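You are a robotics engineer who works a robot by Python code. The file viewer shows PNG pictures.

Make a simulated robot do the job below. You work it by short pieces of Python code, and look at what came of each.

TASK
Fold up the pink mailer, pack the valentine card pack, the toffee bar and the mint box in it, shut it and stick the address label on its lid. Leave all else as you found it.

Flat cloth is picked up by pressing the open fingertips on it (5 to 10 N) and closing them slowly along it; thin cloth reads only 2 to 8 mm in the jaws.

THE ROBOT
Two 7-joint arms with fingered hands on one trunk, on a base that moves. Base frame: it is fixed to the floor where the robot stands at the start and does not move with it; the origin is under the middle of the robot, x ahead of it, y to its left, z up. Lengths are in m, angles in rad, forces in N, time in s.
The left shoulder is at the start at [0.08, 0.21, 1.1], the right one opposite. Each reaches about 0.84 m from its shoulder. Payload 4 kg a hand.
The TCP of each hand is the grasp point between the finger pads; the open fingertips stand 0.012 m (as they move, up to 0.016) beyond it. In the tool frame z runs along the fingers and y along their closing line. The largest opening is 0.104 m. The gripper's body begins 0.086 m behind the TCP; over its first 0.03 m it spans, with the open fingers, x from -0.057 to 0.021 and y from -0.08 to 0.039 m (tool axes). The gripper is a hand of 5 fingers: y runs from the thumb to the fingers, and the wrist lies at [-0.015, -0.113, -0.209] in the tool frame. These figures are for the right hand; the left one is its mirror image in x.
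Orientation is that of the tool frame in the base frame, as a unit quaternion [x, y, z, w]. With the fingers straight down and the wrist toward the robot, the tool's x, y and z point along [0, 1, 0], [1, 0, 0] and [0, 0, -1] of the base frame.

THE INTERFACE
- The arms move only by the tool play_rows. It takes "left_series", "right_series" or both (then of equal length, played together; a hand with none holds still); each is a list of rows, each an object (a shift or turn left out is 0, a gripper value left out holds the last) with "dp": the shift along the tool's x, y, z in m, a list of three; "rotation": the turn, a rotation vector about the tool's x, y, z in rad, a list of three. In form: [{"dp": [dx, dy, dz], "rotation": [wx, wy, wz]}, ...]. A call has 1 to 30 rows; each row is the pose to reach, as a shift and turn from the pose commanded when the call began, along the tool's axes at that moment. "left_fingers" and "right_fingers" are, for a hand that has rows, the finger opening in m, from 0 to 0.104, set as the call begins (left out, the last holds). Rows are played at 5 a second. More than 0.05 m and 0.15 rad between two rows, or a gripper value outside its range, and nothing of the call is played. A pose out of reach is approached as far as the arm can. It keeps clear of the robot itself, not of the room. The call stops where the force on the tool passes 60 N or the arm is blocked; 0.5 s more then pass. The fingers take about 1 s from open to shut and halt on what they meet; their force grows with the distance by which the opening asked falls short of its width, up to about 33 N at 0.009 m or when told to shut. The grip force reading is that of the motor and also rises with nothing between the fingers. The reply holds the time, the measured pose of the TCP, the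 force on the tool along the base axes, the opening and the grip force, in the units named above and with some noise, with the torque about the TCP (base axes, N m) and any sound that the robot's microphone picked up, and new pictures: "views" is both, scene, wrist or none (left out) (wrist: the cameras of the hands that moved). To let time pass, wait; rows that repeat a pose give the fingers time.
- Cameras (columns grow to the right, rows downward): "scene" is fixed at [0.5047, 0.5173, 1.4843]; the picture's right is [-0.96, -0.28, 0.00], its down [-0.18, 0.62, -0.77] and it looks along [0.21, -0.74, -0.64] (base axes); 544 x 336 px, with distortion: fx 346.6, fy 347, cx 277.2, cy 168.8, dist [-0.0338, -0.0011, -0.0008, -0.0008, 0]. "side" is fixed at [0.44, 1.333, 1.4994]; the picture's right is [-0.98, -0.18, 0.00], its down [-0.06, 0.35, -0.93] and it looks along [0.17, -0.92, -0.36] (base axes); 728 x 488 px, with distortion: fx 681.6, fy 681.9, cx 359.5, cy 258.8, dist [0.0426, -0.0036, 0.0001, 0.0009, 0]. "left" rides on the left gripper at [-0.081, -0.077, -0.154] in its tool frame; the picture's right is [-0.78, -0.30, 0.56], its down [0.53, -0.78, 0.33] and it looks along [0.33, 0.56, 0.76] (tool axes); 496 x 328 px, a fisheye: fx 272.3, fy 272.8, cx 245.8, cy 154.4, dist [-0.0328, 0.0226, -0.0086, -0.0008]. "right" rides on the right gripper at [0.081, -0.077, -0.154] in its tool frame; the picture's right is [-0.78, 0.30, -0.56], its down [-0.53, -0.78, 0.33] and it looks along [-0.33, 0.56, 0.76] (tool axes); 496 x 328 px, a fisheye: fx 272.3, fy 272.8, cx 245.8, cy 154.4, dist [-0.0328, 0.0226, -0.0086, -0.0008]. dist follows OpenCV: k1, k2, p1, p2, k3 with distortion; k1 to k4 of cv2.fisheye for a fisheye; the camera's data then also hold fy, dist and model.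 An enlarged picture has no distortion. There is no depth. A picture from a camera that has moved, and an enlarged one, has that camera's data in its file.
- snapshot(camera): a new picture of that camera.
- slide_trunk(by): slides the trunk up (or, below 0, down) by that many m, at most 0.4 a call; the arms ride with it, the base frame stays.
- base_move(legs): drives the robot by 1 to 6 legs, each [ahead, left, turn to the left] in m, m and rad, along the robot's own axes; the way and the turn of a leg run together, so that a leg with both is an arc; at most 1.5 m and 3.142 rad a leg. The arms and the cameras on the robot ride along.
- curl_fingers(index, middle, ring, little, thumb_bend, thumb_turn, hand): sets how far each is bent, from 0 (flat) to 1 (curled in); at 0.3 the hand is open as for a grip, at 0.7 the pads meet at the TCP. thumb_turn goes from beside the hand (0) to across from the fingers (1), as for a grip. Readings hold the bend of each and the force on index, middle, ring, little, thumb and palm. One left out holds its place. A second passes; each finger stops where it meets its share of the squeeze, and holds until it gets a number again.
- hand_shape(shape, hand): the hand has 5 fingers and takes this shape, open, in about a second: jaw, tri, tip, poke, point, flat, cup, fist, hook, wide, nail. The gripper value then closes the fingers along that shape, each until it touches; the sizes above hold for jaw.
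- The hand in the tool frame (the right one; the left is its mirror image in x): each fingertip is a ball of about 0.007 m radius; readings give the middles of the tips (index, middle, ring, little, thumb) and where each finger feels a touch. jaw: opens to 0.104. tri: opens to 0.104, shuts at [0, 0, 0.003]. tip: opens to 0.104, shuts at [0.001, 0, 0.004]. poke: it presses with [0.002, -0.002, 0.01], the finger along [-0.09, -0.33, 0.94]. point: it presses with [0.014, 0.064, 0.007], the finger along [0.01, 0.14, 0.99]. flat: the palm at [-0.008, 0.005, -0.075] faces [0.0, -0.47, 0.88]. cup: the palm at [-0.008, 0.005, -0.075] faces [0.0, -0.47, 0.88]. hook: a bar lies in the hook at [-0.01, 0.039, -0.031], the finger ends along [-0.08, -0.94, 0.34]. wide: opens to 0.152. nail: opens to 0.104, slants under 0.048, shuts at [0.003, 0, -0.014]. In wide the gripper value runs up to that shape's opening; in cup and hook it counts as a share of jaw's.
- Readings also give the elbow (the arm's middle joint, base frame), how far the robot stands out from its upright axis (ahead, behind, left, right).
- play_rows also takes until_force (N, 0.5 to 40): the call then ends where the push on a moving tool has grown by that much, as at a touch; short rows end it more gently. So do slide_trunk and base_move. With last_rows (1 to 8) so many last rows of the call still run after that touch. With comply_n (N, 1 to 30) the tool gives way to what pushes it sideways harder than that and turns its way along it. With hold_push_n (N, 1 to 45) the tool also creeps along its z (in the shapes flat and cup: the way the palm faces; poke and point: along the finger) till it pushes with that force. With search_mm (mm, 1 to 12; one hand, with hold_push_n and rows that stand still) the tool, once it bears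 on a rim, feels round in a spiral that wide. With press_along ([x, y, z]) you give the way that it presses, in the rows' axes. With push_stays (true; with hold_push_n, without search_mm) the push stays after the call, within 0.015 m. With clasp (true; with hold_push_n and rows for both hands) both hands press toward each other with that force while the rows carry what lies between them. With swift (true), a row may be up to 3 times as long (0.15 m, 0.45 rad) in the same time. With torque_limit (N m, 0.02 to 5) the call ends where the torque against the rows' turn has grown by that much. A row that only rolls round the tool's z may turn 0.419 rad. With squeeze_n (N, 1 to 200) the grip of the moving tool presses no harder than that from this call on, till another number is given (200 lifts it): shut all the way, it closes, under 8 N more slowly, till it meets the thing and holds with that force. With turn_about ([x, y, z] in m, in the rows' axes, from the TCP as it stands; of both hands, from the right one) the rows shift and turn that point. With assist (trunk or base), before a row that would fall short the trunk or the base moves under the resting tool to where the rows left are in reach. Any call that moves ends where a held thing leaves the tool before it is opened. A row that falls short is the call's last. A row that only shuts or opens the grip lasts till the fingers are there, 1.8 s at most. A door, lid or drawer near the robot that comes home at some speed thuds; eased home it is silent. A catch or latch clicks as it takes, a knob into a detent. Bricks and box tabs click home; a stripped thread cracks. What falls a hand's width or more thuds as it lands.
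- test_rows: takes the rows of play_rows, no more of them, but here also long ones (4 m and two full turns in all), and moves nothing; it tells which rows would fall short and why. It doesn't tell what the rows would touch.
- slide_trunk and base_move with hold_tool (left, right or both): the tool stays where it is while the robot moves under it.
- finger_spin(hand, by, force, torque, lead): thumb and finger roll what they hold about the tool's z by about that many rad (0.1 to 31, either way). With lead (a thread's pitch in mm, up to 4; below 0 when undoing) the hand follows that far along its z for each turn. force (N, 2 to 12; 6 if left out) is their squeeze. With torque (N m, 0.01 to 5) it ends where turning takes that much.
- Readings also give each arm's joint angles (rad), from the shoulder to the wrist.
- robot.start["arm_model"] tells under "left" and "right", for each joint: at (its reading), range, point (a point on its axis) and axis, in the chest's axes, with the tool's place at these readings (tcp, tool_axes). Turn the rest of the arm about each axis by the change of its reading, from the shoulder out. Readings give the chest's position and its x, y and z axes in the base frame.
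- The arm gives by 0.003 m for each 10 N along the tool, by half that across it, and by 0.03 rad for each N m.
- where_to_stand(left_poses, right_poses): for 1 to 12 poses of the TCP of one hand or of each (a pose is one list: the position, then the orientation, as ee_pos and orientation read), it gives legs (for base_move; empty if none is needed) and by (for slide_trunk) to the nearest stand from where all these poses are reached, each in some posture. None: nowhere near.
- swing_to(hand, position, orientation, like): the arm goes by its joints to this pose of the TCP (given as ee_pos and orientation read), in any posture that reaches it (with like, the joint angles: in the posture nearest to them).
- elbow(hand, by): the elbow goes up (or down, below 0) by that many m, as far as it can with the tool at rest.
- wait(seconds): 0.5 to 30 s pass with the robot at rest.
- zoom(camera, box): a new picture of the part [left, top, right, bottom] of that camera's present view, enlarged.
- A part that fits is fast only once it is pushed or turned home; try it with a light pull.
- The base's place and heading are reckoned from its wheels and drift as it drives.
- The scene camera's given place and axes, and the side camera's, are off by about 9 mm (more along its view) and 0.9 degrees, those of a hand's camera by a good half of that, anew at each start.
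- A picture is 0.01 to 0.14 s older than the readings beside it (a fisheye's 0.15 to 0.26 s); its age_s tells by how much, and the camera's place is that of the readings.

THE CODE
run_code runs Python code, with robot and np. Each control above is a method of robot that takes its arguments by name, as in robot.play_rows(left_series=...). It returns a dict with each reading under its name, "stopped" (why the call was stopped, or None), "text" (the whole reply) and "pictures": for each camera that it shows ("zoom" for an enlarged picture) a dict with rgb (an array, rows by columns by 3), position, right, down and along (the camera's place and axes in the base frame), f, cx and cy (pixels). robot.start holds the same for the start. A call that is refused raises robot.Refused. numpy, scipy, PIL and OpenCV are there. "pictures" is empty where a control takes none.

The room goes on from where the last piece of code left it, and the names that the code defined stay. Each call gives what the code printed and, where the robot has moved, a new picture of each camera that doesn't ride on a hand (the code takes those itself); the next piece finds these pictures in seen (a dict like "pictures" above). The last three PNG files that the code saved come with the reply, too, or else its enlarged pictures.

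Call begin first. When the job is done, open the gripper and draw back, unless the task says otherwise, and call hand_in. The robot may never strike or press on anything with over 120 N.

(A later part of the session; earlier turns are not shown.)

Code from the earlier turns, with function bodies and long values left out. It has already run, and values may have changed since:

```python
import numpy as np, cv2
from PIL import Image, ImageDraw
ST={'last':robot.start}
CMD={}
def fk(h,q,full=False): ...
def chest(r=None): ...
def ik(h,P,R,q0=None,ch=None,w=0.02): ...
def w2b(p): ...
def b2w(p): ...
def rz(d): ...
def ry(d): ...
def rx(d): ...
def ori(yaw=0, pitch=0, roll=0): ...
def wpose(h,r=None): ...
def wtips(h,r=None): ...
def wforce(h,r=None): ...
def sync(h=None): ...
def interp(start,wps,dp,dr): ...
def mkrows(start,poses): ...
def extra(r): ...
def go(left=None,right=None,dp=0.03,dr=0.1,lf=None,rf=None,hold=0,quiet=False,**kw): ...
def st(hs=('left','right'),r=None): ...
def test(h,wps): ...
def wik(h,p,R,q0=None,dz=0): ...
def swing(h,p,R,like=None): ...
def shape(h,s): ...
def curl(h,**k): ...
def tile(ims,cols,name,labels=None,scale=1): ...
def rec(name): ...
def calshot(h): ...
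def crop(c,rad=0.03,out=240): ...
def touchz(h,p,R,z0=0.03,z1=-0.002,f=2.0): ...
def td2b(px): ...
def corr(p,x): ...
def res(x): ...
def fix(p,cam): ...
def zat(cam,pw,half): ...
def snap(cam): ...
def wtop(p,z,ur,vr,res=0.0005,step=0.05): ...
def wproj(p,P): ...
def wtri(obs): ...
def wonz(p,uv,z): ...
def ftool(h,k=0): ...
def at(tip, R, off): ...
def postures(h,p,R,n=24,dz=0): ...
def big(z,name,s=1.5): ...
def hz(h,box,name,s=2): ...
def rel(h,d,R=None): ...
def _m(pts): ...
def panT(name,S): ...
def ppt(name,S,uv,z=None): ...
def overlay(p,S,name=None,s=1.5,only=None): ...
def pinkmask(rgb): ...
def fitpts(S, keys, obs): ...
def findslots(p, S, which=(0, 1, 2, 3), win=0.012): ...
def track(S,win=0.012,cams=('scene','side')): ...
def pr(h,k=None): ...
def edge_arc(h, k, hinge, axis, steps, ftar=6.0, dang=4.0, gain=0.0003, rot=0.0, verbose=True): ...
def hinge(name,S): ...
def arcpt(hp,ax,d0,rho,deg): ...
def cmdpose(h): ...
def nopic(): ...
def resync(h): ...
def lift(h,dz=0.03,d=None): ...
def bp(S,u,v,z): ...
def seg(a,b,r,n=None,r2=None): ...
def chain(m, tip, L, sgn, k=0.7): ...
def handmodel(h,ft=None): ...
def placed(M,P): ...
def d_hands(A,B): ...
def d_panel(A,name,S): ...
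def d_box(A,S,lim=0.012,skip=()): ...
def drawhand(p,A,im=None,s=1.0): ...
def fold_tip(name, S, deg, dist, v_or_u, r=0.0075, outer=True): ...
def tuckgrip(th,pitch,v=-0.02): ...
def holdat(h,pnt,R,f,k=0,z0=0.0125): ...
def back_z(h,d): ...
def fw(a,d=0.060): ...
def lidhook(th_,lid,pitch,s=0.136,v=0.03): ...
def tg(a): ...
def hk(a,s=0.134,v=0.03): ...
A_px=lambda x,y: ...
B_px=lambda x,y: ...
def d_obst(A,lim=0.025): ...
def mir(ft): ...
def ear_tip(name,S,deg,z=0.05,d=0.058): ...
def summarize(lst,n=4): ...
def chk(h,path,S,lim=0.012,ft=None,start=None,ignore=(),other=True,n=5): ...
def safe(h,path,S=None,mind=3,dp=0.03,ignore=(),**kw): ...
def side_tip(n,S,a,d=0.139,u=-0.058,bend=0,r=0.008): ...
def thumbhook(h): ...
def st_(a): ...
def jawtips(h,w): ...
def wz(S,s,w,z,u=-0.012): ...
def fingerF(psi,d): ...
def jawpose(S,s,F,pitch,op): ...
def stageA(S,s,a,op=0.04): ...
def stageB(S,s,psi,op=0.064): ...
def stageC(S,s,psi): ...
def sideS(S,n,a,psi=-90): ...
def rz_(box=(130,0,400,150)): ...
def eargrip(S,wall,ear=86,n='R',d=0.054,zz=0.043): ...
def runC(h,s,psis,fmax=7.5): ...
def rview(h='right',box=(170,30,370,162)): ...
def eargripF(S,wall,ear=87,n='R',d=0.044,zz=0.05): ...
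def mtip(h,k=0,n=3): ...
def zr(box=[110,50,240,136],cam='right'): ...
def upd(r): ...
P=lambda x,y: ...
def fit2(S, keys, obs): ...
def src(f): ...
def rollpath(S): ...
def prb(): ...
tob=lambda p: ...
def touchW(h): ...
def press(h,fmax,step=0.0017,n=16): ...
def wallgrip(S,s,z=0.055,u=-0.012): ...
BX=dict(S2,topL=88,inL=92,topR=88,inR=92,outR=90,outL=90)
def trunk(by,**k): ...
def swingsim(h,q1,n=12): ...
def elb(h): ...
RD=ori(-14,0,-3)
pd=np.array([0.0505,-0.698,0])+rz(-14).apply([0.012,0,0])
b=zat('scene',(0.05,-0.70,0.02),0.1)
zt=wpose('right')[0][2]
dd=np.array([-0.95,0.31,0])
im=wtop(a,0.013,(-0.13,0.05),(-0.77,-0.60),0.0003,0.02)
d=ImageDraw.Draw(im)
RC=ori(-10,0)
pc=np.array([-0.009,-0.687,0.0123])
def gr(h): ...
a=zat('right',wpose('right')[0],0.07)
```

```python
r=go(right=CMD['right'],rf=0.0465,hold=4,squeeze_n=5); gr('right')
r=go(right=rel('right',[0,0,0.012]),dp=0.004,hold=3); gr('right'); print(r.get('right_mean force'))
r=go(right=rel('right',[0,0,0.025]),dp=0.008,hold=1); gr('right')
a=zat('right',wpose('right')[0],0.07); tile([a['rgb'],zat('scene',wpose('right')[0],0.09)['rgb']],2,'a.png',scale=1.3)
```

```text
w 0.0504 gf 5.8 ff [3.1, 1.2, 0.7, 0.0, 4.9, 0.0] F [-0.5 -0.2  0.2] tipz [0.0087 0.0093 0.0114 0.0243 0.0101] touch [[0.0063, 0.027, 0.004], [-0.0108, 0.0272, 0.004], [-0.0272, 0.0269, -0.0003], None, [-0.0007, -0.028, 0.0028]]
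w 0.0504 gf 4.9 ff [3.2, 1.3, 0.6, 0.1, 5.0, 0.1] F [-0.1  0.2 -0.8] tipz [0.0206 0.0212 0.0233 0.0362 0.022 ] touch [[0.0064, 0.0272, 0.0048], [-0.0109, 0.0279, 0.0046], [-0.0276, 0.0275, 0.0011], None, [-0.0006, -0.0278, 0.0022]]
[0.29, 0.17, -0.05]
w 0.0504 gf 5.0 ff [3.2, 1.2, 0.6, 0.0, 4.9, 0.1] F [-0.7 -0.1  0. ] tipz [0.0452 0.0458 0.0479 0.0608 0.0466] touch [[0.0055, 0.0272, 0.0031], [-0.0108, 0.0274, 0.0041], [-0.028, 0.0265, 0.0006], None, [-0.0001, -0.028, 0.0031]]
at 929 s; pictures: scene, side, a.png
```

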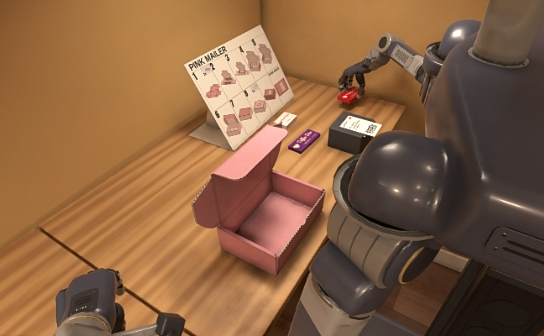

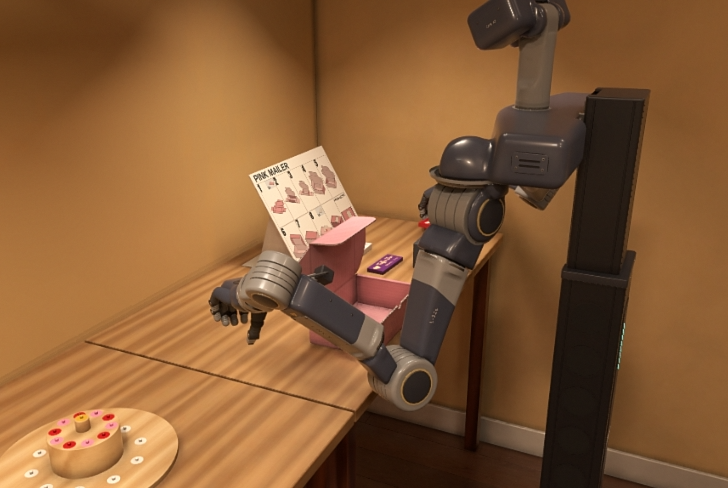

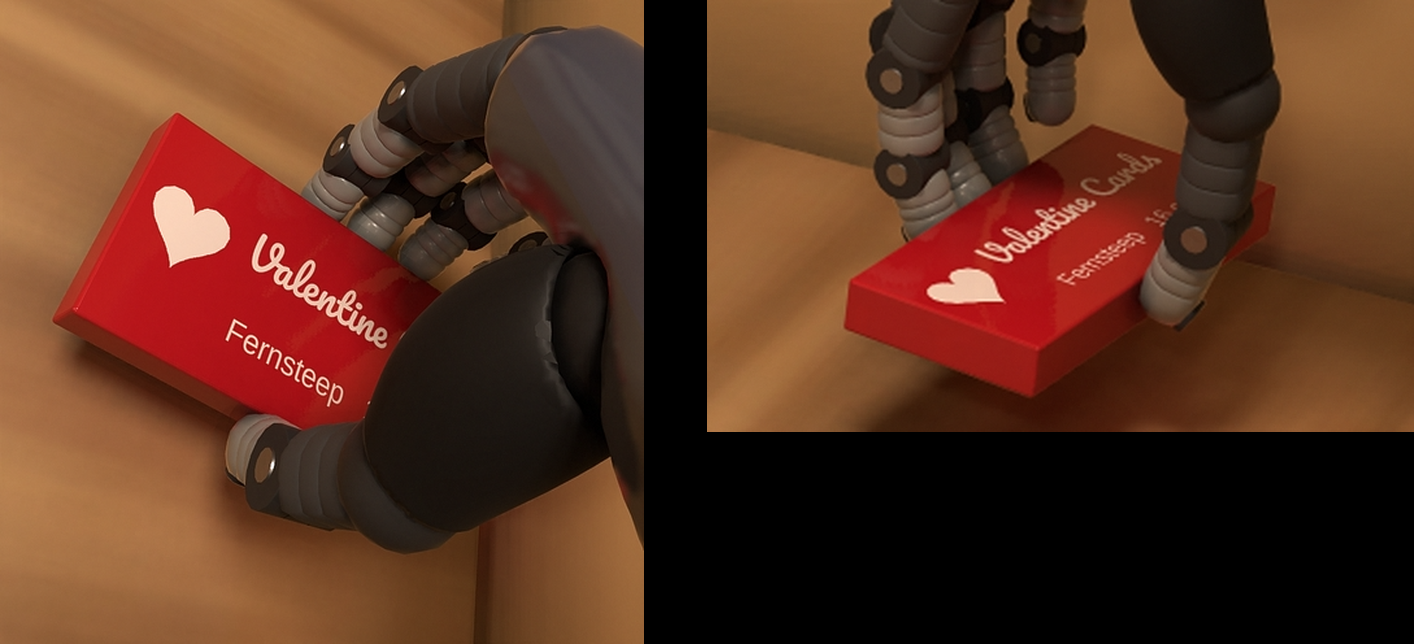

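```python
r=go(right=[(np.array([-0.005,-0.66,0.108]),ori(-8,0)),(np.array([-0.005,-0.56,0.108]),ori(-4,0))],dp=0.015); gr('right'); print(elb('right'))
r=trunk(0.15,hold_tool='right'); gr('right'); st('right'); print(elb('right'),elb('left'))
carry=[(np.array([-0.02,-0.40,0.108]),ori(0,0)),(np.array([-0.10,-0.25,0.108]),ori(0,0)),(np.array([-0.10,-0.005,0.108]),ori(0,0))]
place=[(np.array([-0.085,-0.005,0.07]),ori(0,0)),(np.array([-0.067,-0.005,0.04]),ori(0,0)),(np.array([-0.067,-0.005,0.014]),ori(0,0))]
print(chk('right',carry+place,BX,lim=0.025)); print(test('right',carry+place))
big(zat('right',wpose('right')[0],0.07),'a.png',1.2)
```

```text
w 0.0504 gf 4.4 ff [3.1, 1.2, 0.7, 0.0, 4.9, 0.0] F [ 0.5 -0.9  0. ] tipz [0.1051 0.1057 0.1078 0.1208 0.1066] touch [[0.0058, 0.0271, 0.0038], [-0.0105, 0.0265, 0.0038], [-0.0283, 0.0263, 0.0009], None, [0.0004, -0.0272, 0.0031]]
[-0.396 -0.482  0.223]
w 0.0504 gf 4.8 ff [3.2, 1.2, 0.5, 0.1, 4.9, 0.1] F [ 0.7  0.6 -1.2] tipz [0.1039 0.1045 0.1066 0.1196 0.1054] touch [[0.0064, 0.0272, 0.0039], [-0.011, 0.0272, 0.0041], [-0.0279, 0.0275, 0.0007], None, [-0.0002, -0.0283, 0.0032]]
right t 934.2 p [-0.0044 -0.5601  0.1079] err [ 1.3  0.3 -0. ] rerr [-0.001 -0.002 -0.   ] F [ 0.7  0.6 -1.2] w 0.0504 ff [3.2, 1.2, 0.5, 0.1, 4.9, 0.1] q [1.606, 0.855, -1.307, 1.211, 1.121, -0.939, -0.517]
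    right_touch [[0.0064, 0.0272, 0.0039], [-0.011, 0.0272, 0.0041], [-0.0279, 0.0275, 0.0007], None, [-0.0002, -0.0283, 0.0032]]
[-0.395 -0.441  0.317] [-0.309  0.333  0.256]
[(-1, 'middle', 'back'), (0, 'index', 'base'), (0, 'middle', 'base'), (0, 'middle', 'lid'), (1, 'ring', 'back')]
every row is in reach
right fingertips at the last pose, as now bent (base frame): [[0.73, -0.053, 0.811], [0.726, -0.07, 0.811], [0.722, -0.085, 0.814], [0.715, -0.098, 0.827], [0.666, -0.042, 0.812]]
at 934 s; pictures: scene, side, a.png
```

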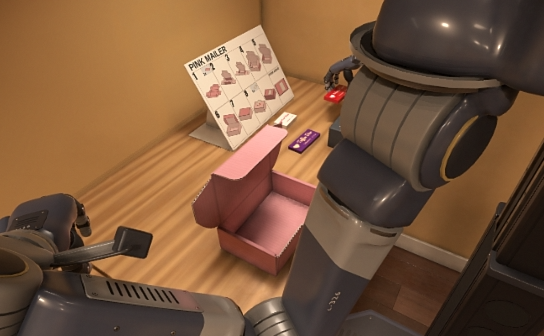

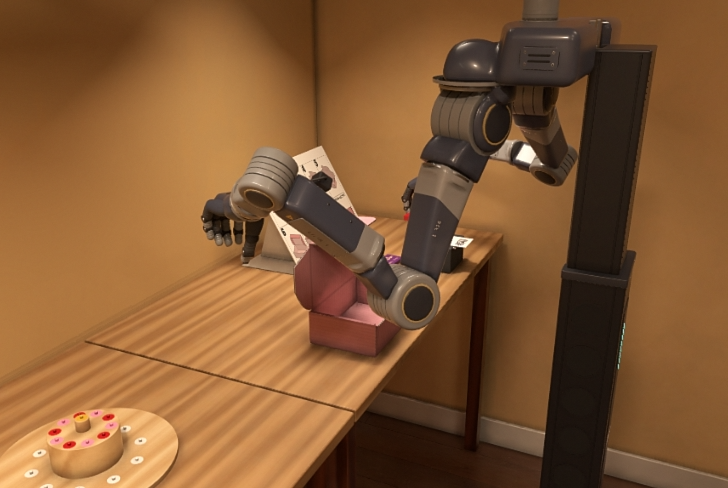

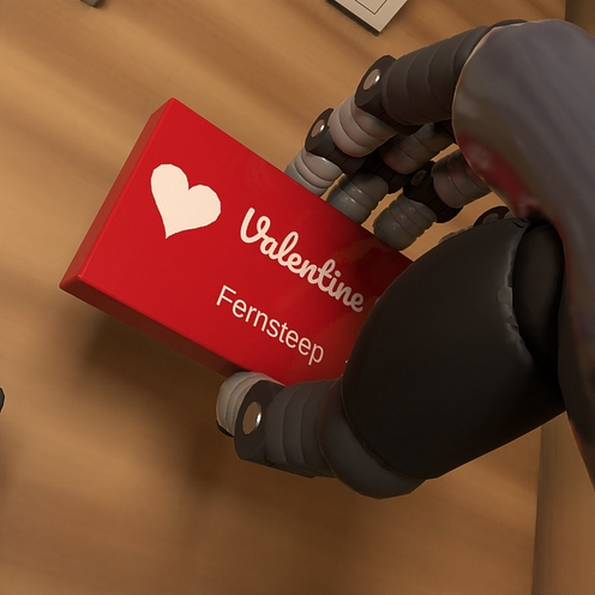

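```python
place=[(np.array([-0.088,-0.005,0.07]),ori(0,0)),(np.array([-0.077,-0.005,0.035]),ori(0,0))]
print(chk('right',carry+place,BX,lim=0.025))
r=go(right=carry,dp=0.02); gr('right'); print(elb('right'))
if r['stopped'] is None:
    r=go(right=place,dp=0.012); 
    r=go(right=(np.array([-0.077,-0.005,0.011]),ori(0,0)),dp=0.002,until_force=1.5); gr('right'); st('right')
big(snap('right'),'a.png',1.6)
```

```text
[(9, 'middle', 'back'), (11, 'middle', 'lid'), (11, 'ring', 'back'), (12, 'ring', 'lid'), (14, 'index', 'back')]
w 0.0499 gf 5.1 ff [2.4, 1.7, 0.7, 0.0, 5.0, 0.0] F [ 0.3 -0.1 -1. ] tipz [0.1048 0.1053 0.1088 0.1204 0.1058] touch [[0.0061, 0.0274, 0.0036], [-0.0113, 0.0279, 0.0037], [-0.0279, 0.0273, 0.0003], None, [0.0004, -0.0282, 0.0023]]
[-0.361 -0.264  0.223]
  ** keys: {'stopped in row 12 (right hand)': "the force on the tool changed by as much as was asked; the commanded pose now lies on the row's line, as far along as the tool got"}
  > stopped in row 12 (right hand): the force on the tool changed by as much as was asked; the commanded pose now lies on the row's line, as far along as the tool got
w 0.0499 gf 5.0 ff [3.0, 1.7, 0.4, 0.0, 5.0, 0.0] F [-0.4 -0.1  0.2] tipz [0.0112 0.0117 0.0141 0.0268 0.0118] touch [[0.0056, 0.0284, 0.0039], [-0.011, 0.0277, 0.0038], [-0.0279, 0.0284, 0.0005], None, [-0.0002, -0.027, 0.0033]]
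right t 947.0 p [-0.0767 -0.0054  0.0152] err [0. 0. 0.] rerr [0. 0. 0.] F [-0.4 -0.1  0.2] w 0.0499 ff [3.0, 1.7, 0.4, 0.0, 5.0, 0.0] q [1.084, 0.127, -2.061, 1.573, -0.461, -1.175, 1.108]
    right_touch [[0.0056, 0.0284, 0.0039], [-0.011, 0.0277, 0.0038], [-0.0279, 0.0284, 0.0005], None, [-0.0002, -0.027, 0.0033]]
at 947 s; pictures: scene, side, a.png
```

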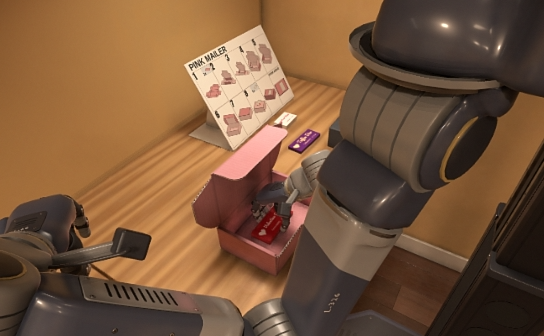

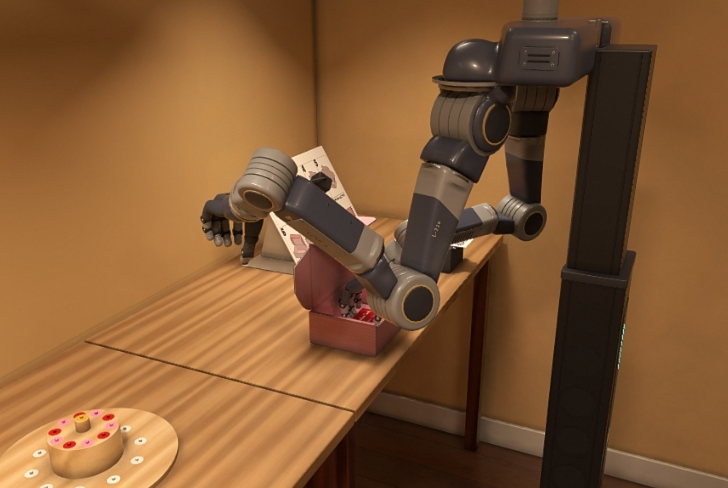

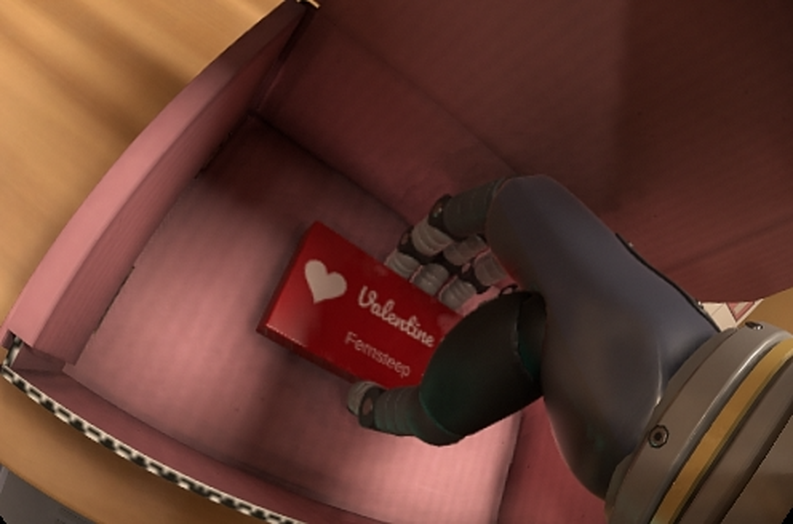

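```python
resync('right')
go(right=CMD['right'],rf=0.062,hold=4,squeeze_n=200)
go(right=(np.array([-0.079,-0.005,0.045]),ori(0,0)),dp=0.008)
r=curl('right',index=1,middle=1,ring=1,little=1); upd(robot.wait(seconds=0.5)); print(ST['last']['right_fingertips'],ST['last']['right_bend'])
Pp=(np.array([-0.072,-0.008,0.0145]),ori(0,0))
print(chk('right',[(np.array([-0.079,-0.008,0.0145]),ori(0,0)),(np.array([-0.062,-0.008,0.0145]),ori(0,0))],BX,lim=0.025))
big(snap('right'),'a.png',1.4)
```

```text
[[0.0045, -0.0167, -0.0232], [-0.0101, -0.0189, -0.0379], [-0.0227, -0.0215, -0.0399], [-0.0333, -0.0193, -0.0326], [0.0005, -0.0393, 0.0035]] [0.84, 0.9, 0.89, 0.84, 0.39, 1.0]
[(1, 'thumb', 'base'), (3, 'thumb', 'table'), (10, 'middle', 'back'), (10, 'middle', 'lid'), (13, 'index', 'lid')]
at 952 s; pictures: scene, side, a.png
```

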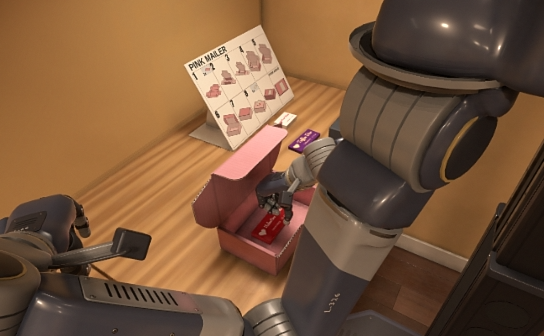

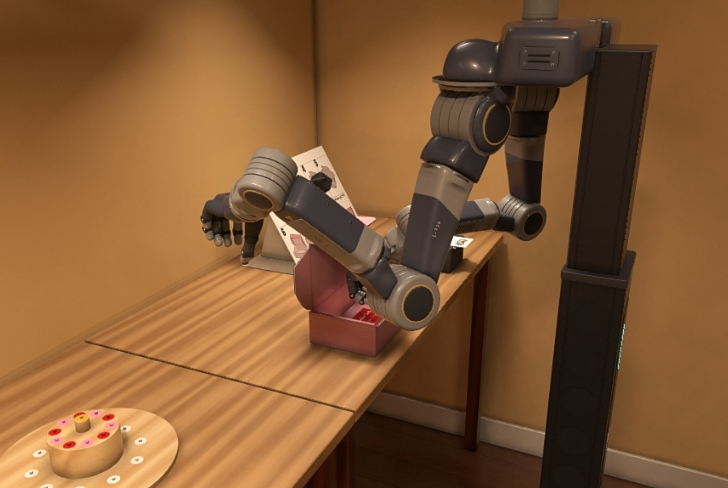

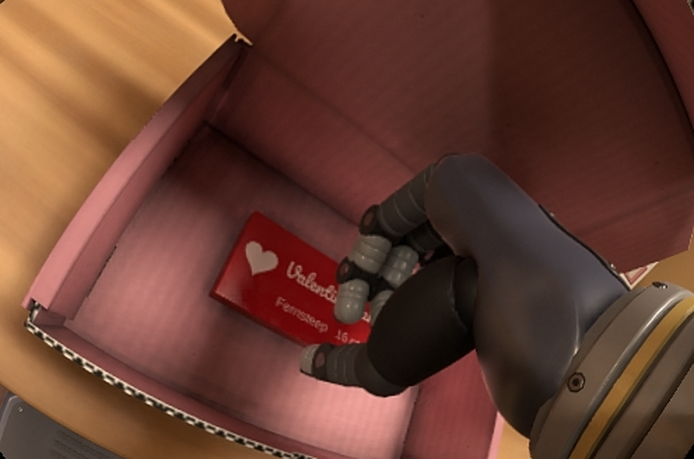

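```python
upd(robot.wait(seconds=1.5)); print(ST['last']['right_fingertips'],ST['last']['right_bend'])
r=go(right=(np.array([-0.079,-0.008,0.0155]),ori(0,0)),dp=0.004,until_force=2.5); gr('right')
r=go(right=(np.array([-0.069,-0.008,0.0155]),ori(0,0)),dp=0.004)
for b in (0.52,0.62,0.69):
    curl('right',thumb_bend=b); print(ftool('right',4),ST['last']['right_finger forces'])
r=go(right=[(np.array([-0.074,-0.008,0.03]),ori(0,0)),(np.array([-0.095,-0.008,0.08]),ori(0,0)),(np.array([-0.115,-0.03,0.115]),ori(0,0))],dp=0.012)
a=zat('scene',(-0.085,0,0.03),0.16); overlay(a,BX,'a.png',1.8,only=['base','front','outL','outR']); big(snap('right'),'b.png',1.4)
```

```text
[[0.0044, -0.0136, -0.0476], [-0.0107, -0.0065, -0.0577], [-0.0247, -0.0102, -0.0628], [-0.0331, -0.0178, -0.0558], [0.0003, -0.0392, 0.0031]] [0.95, 1.0, 1.0, 0.93, 0.41, 1.0]
w 0.0554 gf 0.0 ff [0.1, 0.1, 0.0, 0.0, 0.1, 0.0] F [ 0.9  0.5 -1.2] tipz [0.0732 0.0734 0.079  0.0826 0.0125] touch None
[ 0.0013 -0.0323  0.0029] [0.0, 0.1, 0.0, 0.0, 0.2, 0.1]
[ 0.0022 -0.0195  0.0033] [0.0, 0.0, 0.0, 0.0, 0.2, 0.1]
[ 0.0065 -0.0151  0.0012] [0.0, 0.0, 0.1, 0.0, 0.0, 0.0]
at 962 s; pictures: scene, side, a.png, b.png
```

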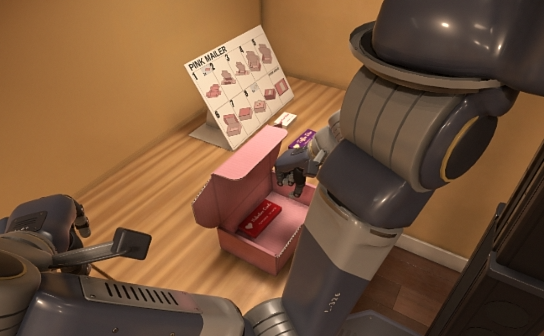

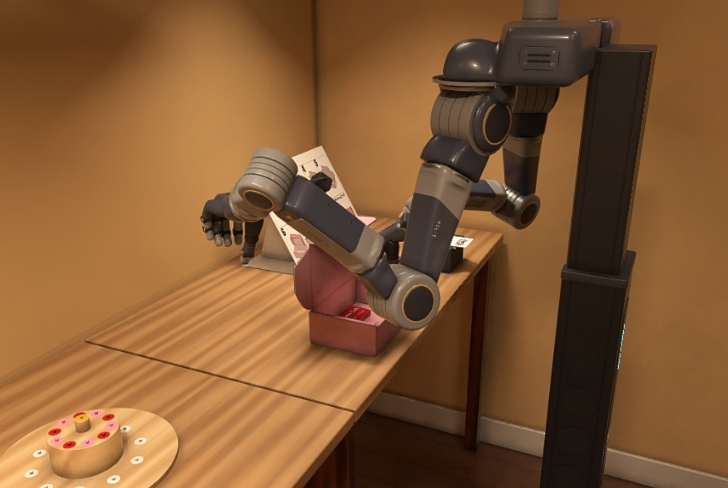

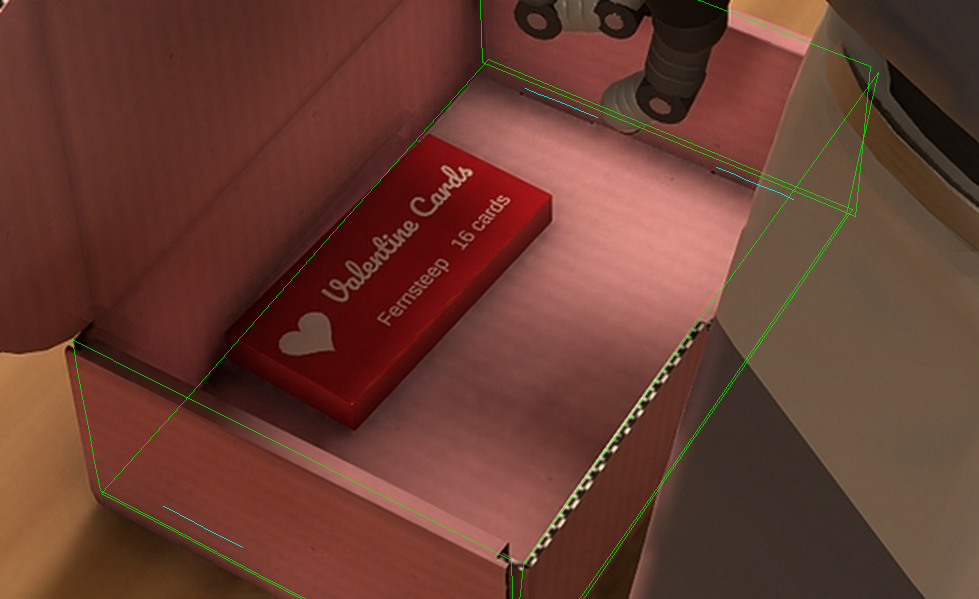

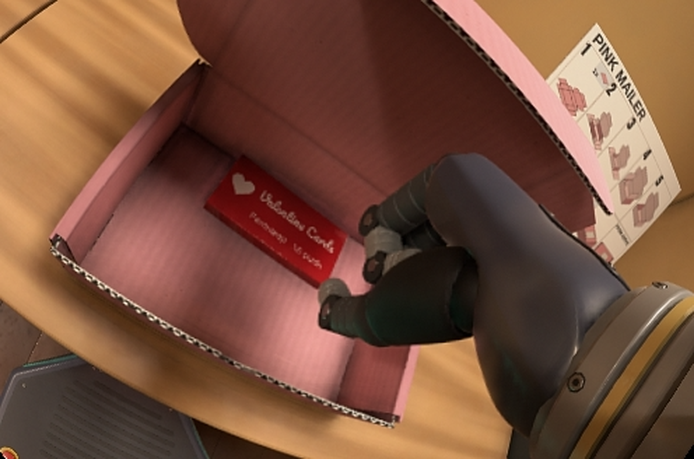

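```python
for px in [(355,404),(551,194),(430,134),(226,330)]: print(tob(wonz(a,((px[0]+.5)/1.8-.5,(px[1]+.5)/1.8-.5),0.0158)).round(4))
go(right=(np.array([-0.12,-0.20,0.125]),ori(0,0)),dp=0.025); shape('right','jaw'); go(right=CMD['right'],rf=0.068,hold=4,squeeze_n=200)
RTf=ori(-4.2,0); pt=np.array([0.0235,-0.371,0.0122])
path=[(np.array([-0.06,-0.29,0.125]),RTf),(pt+[0,0,0.11],RTf),(pt+[0,0,0.035],RTf)]
print(chk('right',path+[(pt,RTf)],BX,lim=0.02)); print(test('right',path+[(pt,RTf)]))
go(right=path,dp=0.025,hold=1); print(elb('right'))
def topview(z,half=0.09,h='right'):
    p=wpose(h)[0]; a=zat(h,(p[0],p[1],z),0.1); im=wtop(a,z,(p[0]-half,p[0]+half),(p[1]-half,p[1]+half),0.0003,0.02); d=ImageDraw.Draw(im)
    for t in wtips(h):
        x=(p[1]+half-t[1])/0.0003; y=(p[0]+half-t[0])/0.0003; d.ellipse([x-23,y-23,x+23,y+23],outline=(0,255,0))
    return im
tile([topview(0.01),zat('scene',pt,0.1)['rgb']],2,'a.png')
```

```text
[0.02   0.0544 0.0158]
[ 0.0133 -0.0583  0.0158]
[ 0.066  -0.0616  0.0158]
[0.0745 0.0505 0.0158]
[(1, 'index', 'table'), (1, 'middle', 'table'), (2, 'thumb', 'table'), (4, 'ring', 'table'), (4, 'thumb', 'toffee')]
every row is in reach
right fingertips at the last pose, as now bent (base frame): [[0.731, -0.435, 0.809], [0.726, -0.451, 0.809], [0.721, -0.466, 0.812], [0.718, -0.481, 0.826], [0.651, -0.413, 0.81]]
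[-0.318 -0.494  0.411]
at 971 s; pictures: scene, side, a.png
```

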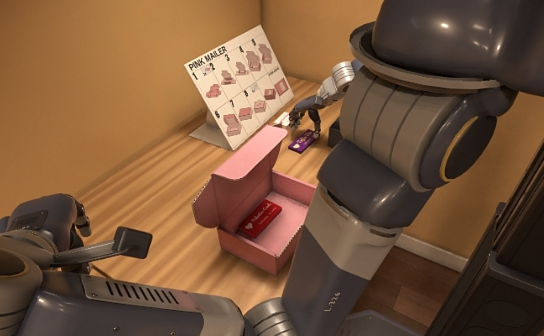

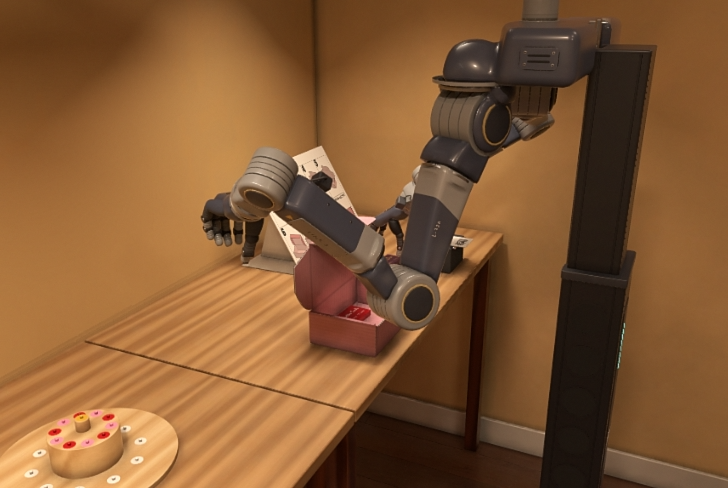

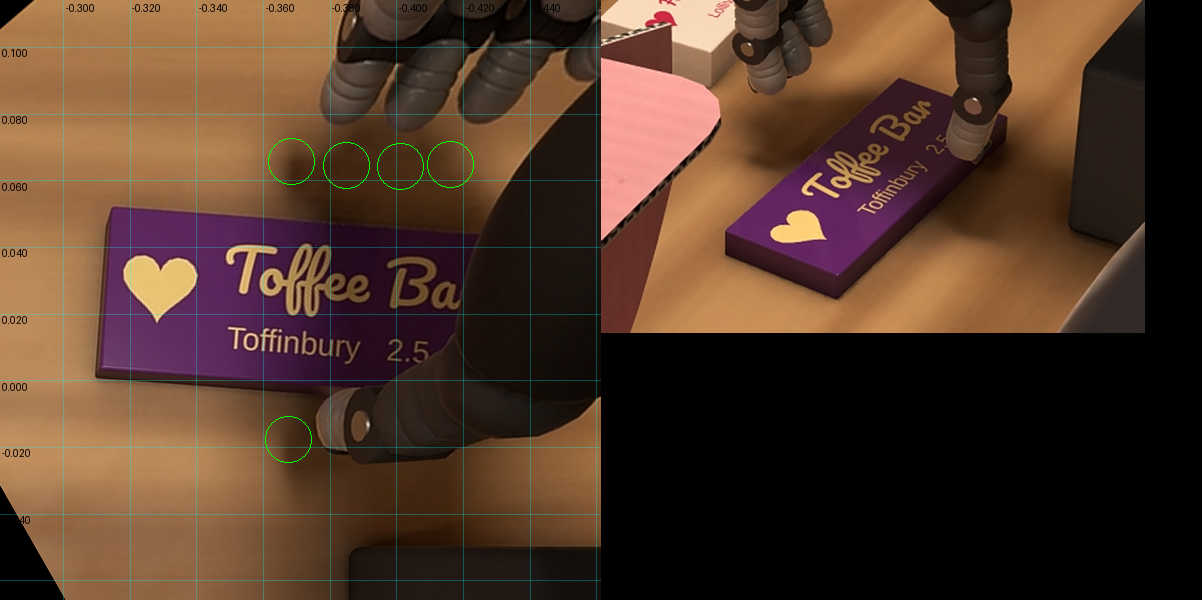

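```python
RTf=ori(-4.2,1.0)
r=go(right=(pt+[0,0,0.008],RTf),dp=0.006,rf=0.060,hold=2)
r=go(right=(pt+[0,0,-0.005],RTf),dp=0.0015,until_force=2); gr('right'); resync('right'); print(CMD['right'][0],wpose('right')[0])
go(right=rel('right',[0,0,0.0008]),hold=1); gr('right')
for w in (0.052,0.048,0.0445):
    r=go(right=CMD['right'],rf=w,hold=3,squeeze_n=4.5); gr('right')
    if r['right_finger forces'][4]>3.5: break
tile([zat('right',wpose('right')[0],0.07)['rgb'],zat('scene',pt,0.07)['rgb']],2,'a.png',scale=1.4)
```

```text
** keys: {'stopped in row 8 (right hand)': "the force on the tool changed by as much as was asked; the commanded pose now lies on the row's line, as far along as the tool got"}
  > stopped in row 8 (right hand): the force on the tool changed by as much as was asked; the commanded pose now lies on the row's line, as far along as the tool got
w 0.0596 gf 0.0 ff [0.0, 0.0, 0.0, 0.0, 0.0, 0.1] F [0.6 0.3 0.8] tipz [0.0085 0.0083 0.0106 0.0244 0.0084] touch None
[ 0.0233 -0.3711  0.0115] [ 0.0253 -0.3716  0.0118]
w 0.0596 gf 0.1 ff [0.0, 0.0, 0.0, 0.0, 0.0, 0.0] F [ 0.4 -0.3  0.4] tipz [0.0086 0.0084 0.0107 0.0245 0.0085] touch None
w 0.0518 gf 0.1 ff [0.0, 0.0, 0.0, 0.1, 0.0, 0.1] F [-0.  -0.2  1.3] tipz [0.0082 0.0088 0.0115 0.0252 0.008 ] touch None
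w 0.0489 gf 0.0 ff [0.4, 0.3, 0.1, 0.0, 0.7, 0.0] F [0.1 0.4 0. ] tipz [0.008  0.0087 0.0113 0.0254 0.0075] touch [[0.0058, 0.0258, 0.0042], None, None, None, [0.0015, -0.028, 0.0059]]
w 0.0462 gf 4.5 ff [2.0, 1.0, 1.0, 0.1, 4.3, 0.1] F [-1.1  0.9  0.3] tipz [0.0085 0.0094 0.0126 0.0252 0.0087] touch [[0.0052, 0.0245, 0.0039], [-0.009, 0.0256, 0.0034], [-0.0271, 0.0242, 0.0011], None, [-0.0002, -0.0248, 0.0026]]
at 978 s; pictures: scene, side, a.png
```

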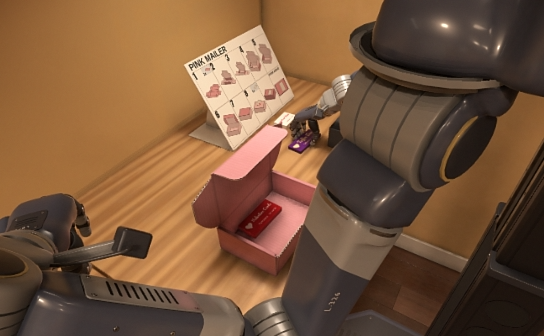

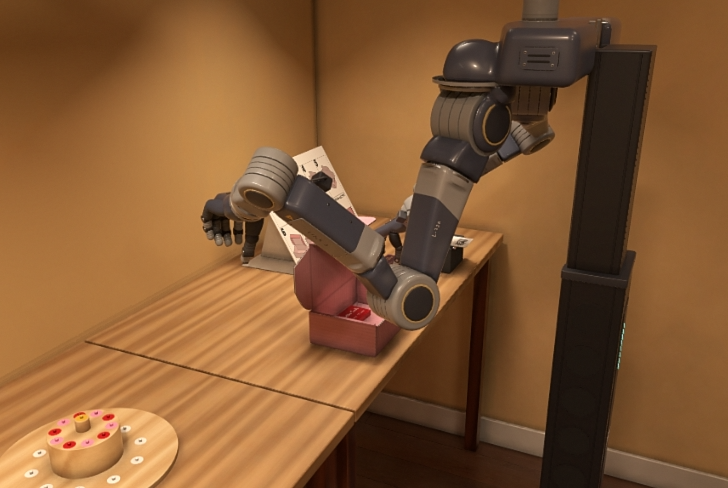

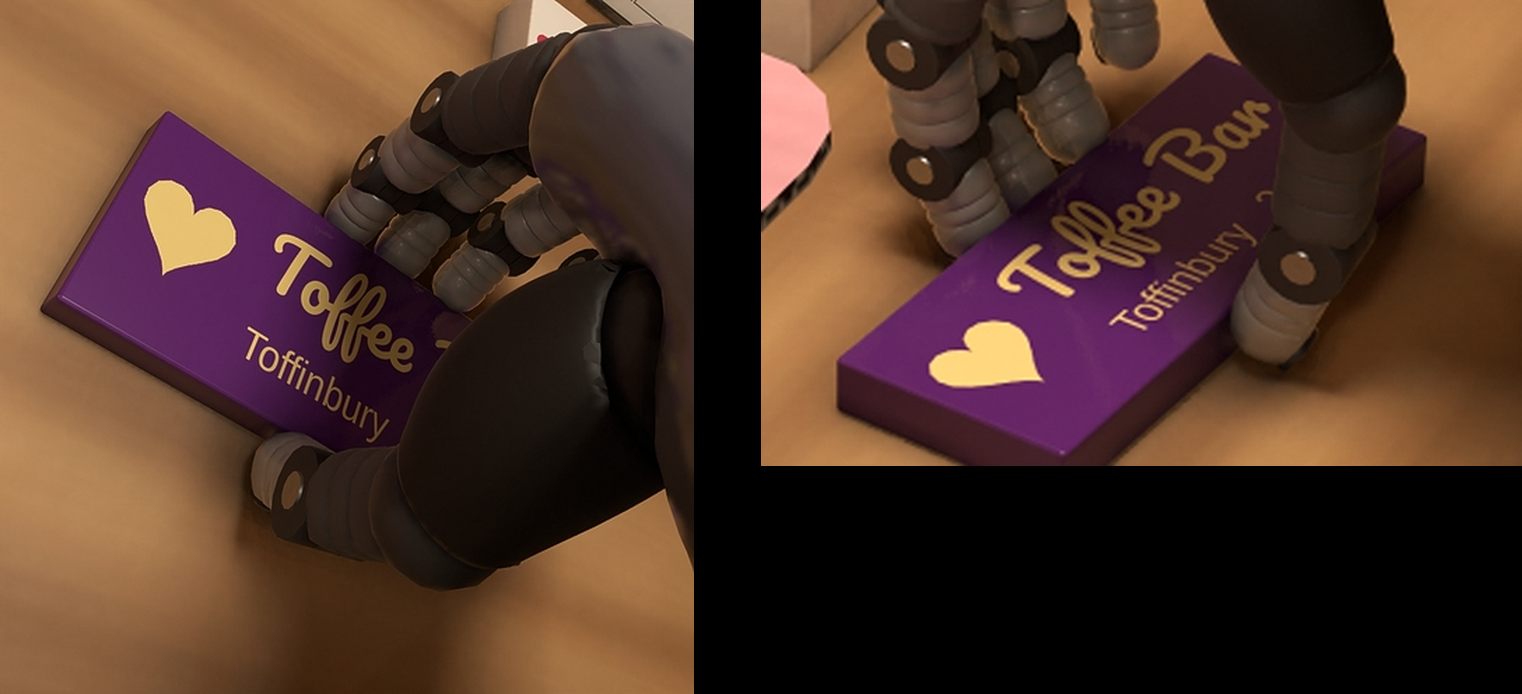

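```python
r=go(right=rel('right',[0,0,0.006]),dp=0.002,hold=4); gr('right')
upd(robot.wait(seconds=2)); gr('right'); print(ST['last'].get('right_mean force'))
tile([zat('right',wpose('right')[0],0.07)['rgb'],zat('scene',pt,0.07)['rgb']],2,'a.png',scale=1.4)
```

```text
w 0.046 gf 4.4 ff [1.9, 1.2, 1.0, 0.0, 4.1, 0.0] F [-0.3  1.5 -1.6] tipz [0.0146 0.0161 0.0181 0.0319 0.0154] touch [[0.0052, 0.0248, 0.0047], [-0.0098, 0.025, 0.0043], [-0.027, 0.0237, 0.0003], None, [0.0012, -0.0253, 0.0026]]
w 0.0465 gf 4.3 ff [1.7, 1.3, 1.0, 0.0, 3.9, 0.1] F [-0.2 -0.5 -1.1] tipz [0.0148 0.0154 0.0181 0.0319 0.0154] touch [[0.0062, 0.0247, 0.0046], [-0.0104, 0.0253, 0.0026], [-0.0278, 0.0239, 0.0014], None, [-0.0001, -0.0251, 0.0029]]
[0.18, 0.12, -0.85]
at 982 s; pictures: scene, side, a.png
```

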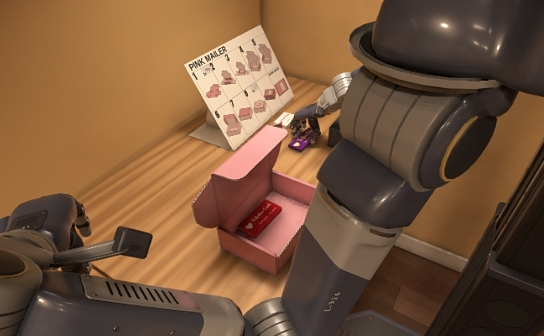

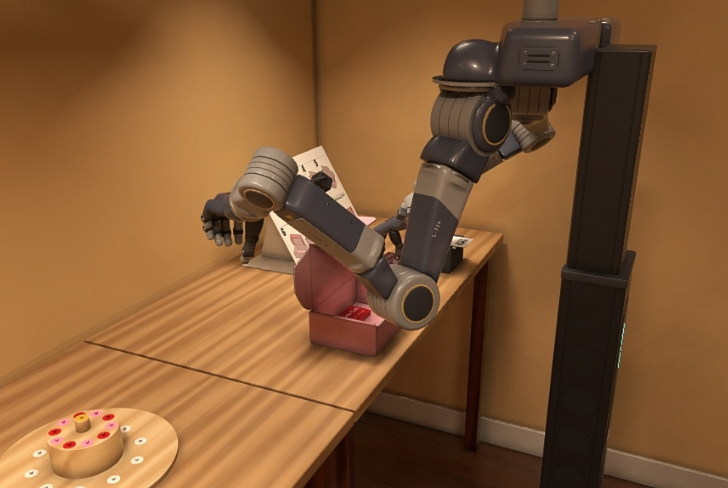

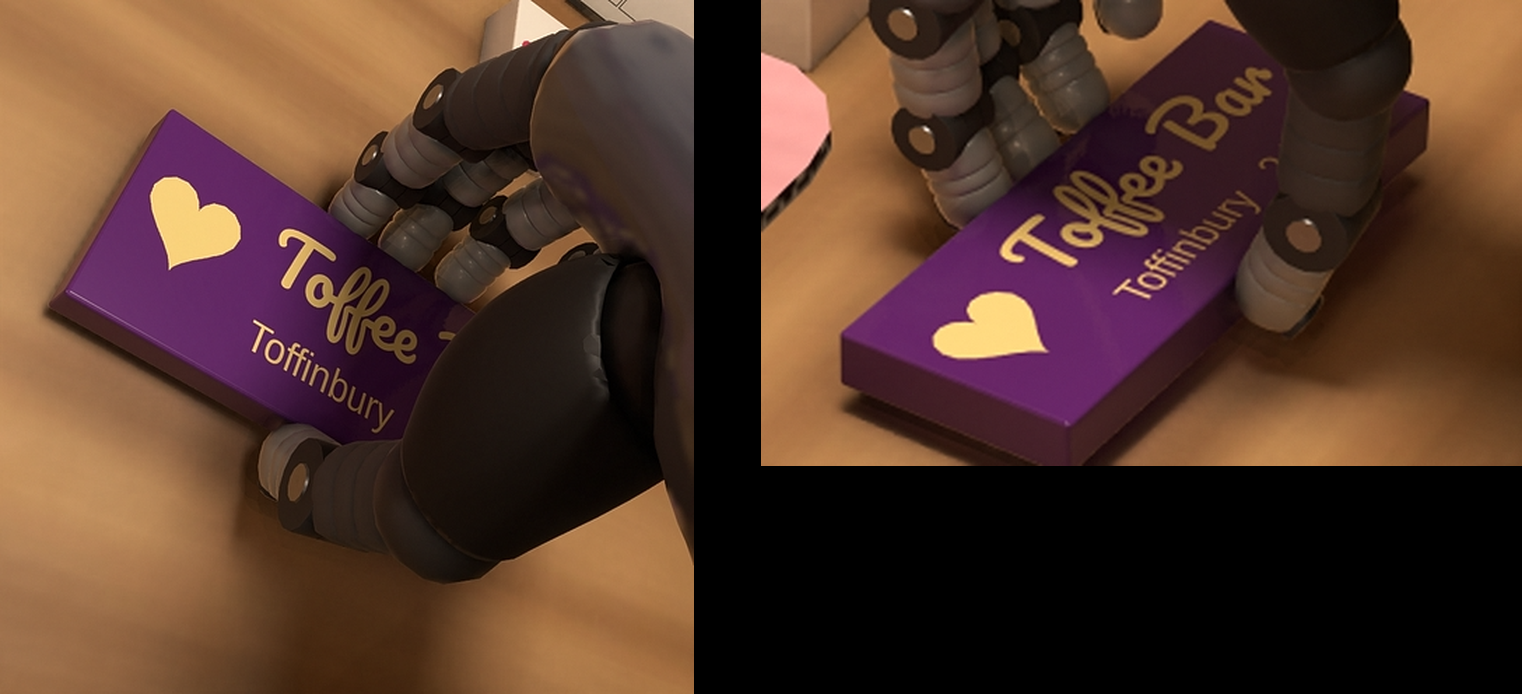

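```python
R1=ori(0,1); R2=ori(-2,1)
carry=[(np.array([0.015,-0.34,0.03]),RTf),(np.array([-0.06,-0.275,0.03]),R1),(np.array([-0.10,-0.24,0.04]),R1),(np.array([-0.105,-0.23,0.105]),R1),(np.array([-0.105,-0.003,0.105]),R1)]
place=[(np.array([-0.109,-0.003,0.06]),R2),(np.array([-0.111,-0.003,0.03]),R2),(np.array([-0.111,-0.003,0.0145]),R2)]
print(chk('right',carry,BX,lim=0.025)); print(chk('right',place,BX,lim=0.025,start=carry[-1])); print(test('right',carry+place))
r=go(right=carry,dp=0.014); gr('right')
tile([zat('right',wpose('right')[0],0.1)['rgb'],zat('scene',(-0.1,0,0.06),0.15)['rgb']],2,'a.png',scale=1.4)
```

```text
[(-2, 'index', 'toffee'), (6, 'middle', 'toffee'), (11, 'index', 'table'), (11, 'thumb', 'table'), (12, 'middle', 'table')]
[(1, 'index', 'base'), (1, 'middle', 'base'), (1, 'thumb', 'base'), (1, 'thumb', 'front'), (3, 'index', 'table')]
every row is in reach
right fingertips at the last pose, as now bent (base frame): [[0.686, -0.04, 0.812], [0.681, -0.056, 0.812], [0.676, -0.072, 0.815], [0.67, -0.086, 0.829], [0.626, -0.028, 0.812]]
w 0.046 gf 4.5 ff [1.9, 0.9, 0.9, 0.0, 3.7, 0.0] F [ 1.1 -0.5 -0.9] tipz [0.0996 0.1011 0.1038 0.1171 0.1   ] touch [[0.0063, 0.0247, 0.004], [-0.0097, 0.0244, 0.003], [-0.0271, 0.0247, 0.0012], None, [0.0013, -0.0248, 0.0024]]
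at 990 s; pictures: scene, side, a.png
```

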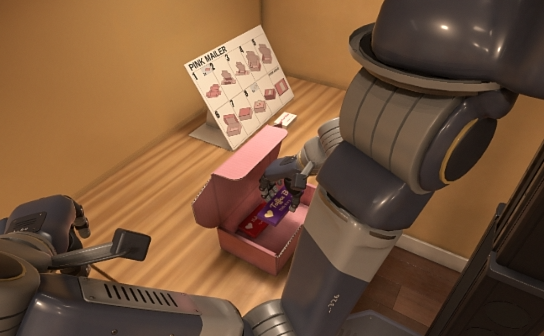

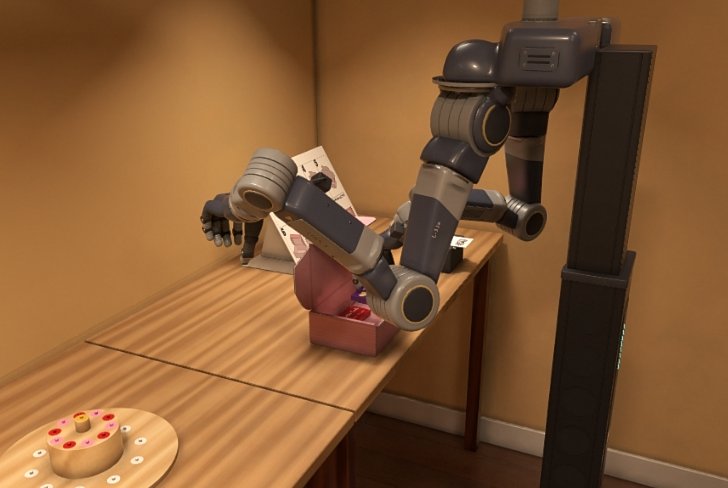

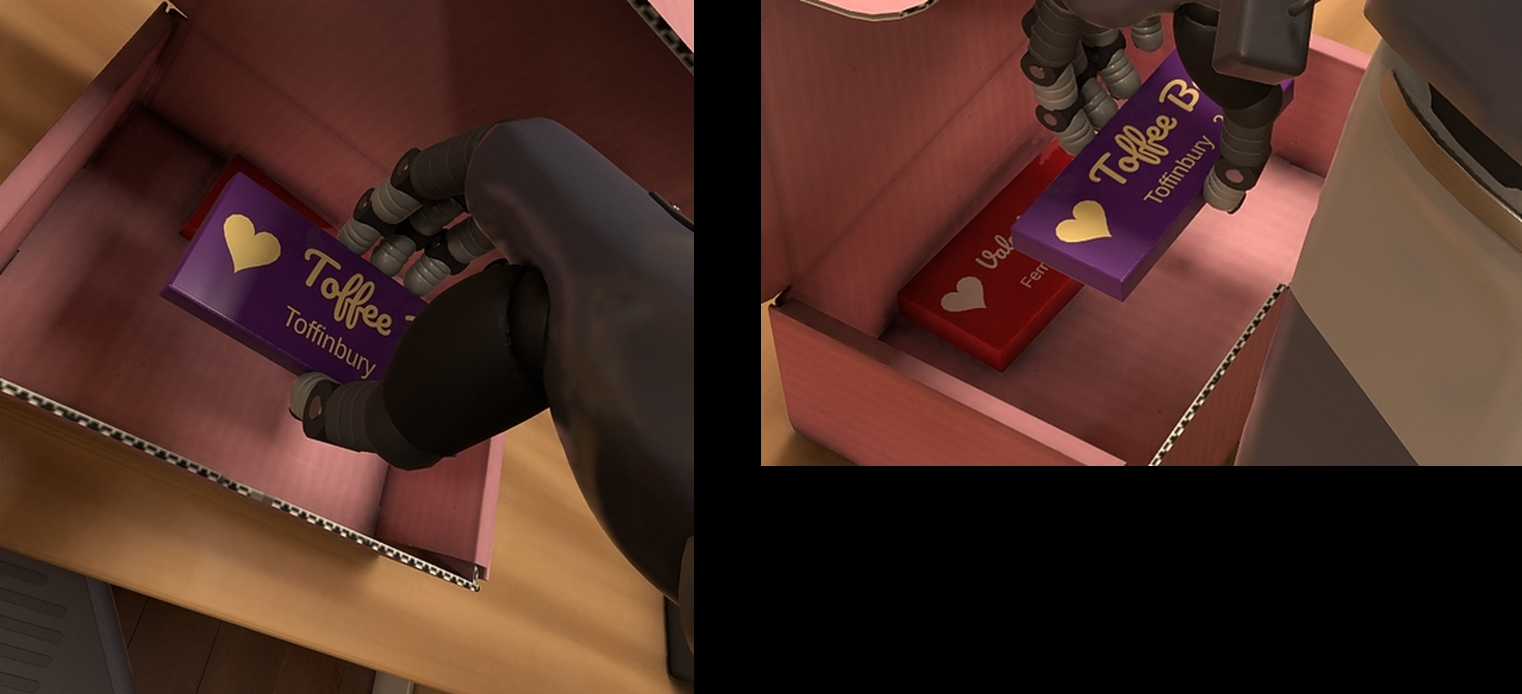

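```python
r=go(right=place[:2],dp=0.008,until_force=2); gr('right')
if r['stopped'] is None:
    r=go(right=(np.array([-0.111,-0.003,0.011]),R2),dp=0.0015,until_force=1.6); gr('right'); resync('right'); print(CMD['right'][0])
    if CMD['right'][0][2]<0.019:
        go(right=CMD['right'],rf=0.054,hold=4,squeeze_n=200); gr('right')
        r=go(right=[rel('right',[0.001,0,0.02]),(np.array([-0.105,-0.003,0.07]),R1),(np.array([-0.11,-0.03,0.115]),R1)],dp=0.008)
a=zat('scene',(-0.085,0,0.03),0.16); overlay(a,BX,'a.png',1.8,only=['base','front','outL','outR']); big(snap('right'),'b.png',1.4)
```

```text
w 0.0465 gf 4.6 ff [2.3, 0.8, 0.9, 0.0, 4.0, 0.0] F [ 0.3 -0.4  0.1] tipz [0.0249 0.0264 0.0292 0.0426 0.0261] touch [[0.0067, 0.0254, 0.0038], [-0.0096, 0.0246, 0.0033], [-0.0269, 0.0245, 0.001], None, [-0.0002, -0.0257, 0.0025]]
  ** keys: {'stopped in row 11 (right hand)': "the force on the tool changed by as much as was asked; the commanded pose now lies on the row's line, as far along as the tool got"}
  > stopped in row 11 (right hand): the force on the tool changed by as much as was asked; the commanded pose now lies on the row's line, as far along as the tool got
w 0.0465 gf 4.5 ff [2.2, 1.2, 0.8, 0.0, 4.3, 0.0] F [ 0.  -0.9 -1.1] tipz [0.0134 0.0149 0.017  0.0311 0.0146] touch [[0.0059, 0.0242, 0.0044], [-0.0113, 0.0251, 0.0029], [-0.0277, 0.0242, 0.0009], None, [-0.0001, -0.0254, 0.0031]]
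[-0.1108 -0.0029  0.0174]
w 0.0539 gf 0.0 ff [0.0, 1.1, 0.0, 0.1, 0.0, 0.1] F [-0.5 -0.6  1.8] tipz [0.0134 0.0139 0.0179 0.0316 0.0133] touch [None, [-0.01, 0.0458, 0.0022], None, None, None]
at 1003 s; pictures: scene, side, a.png, b.png
```

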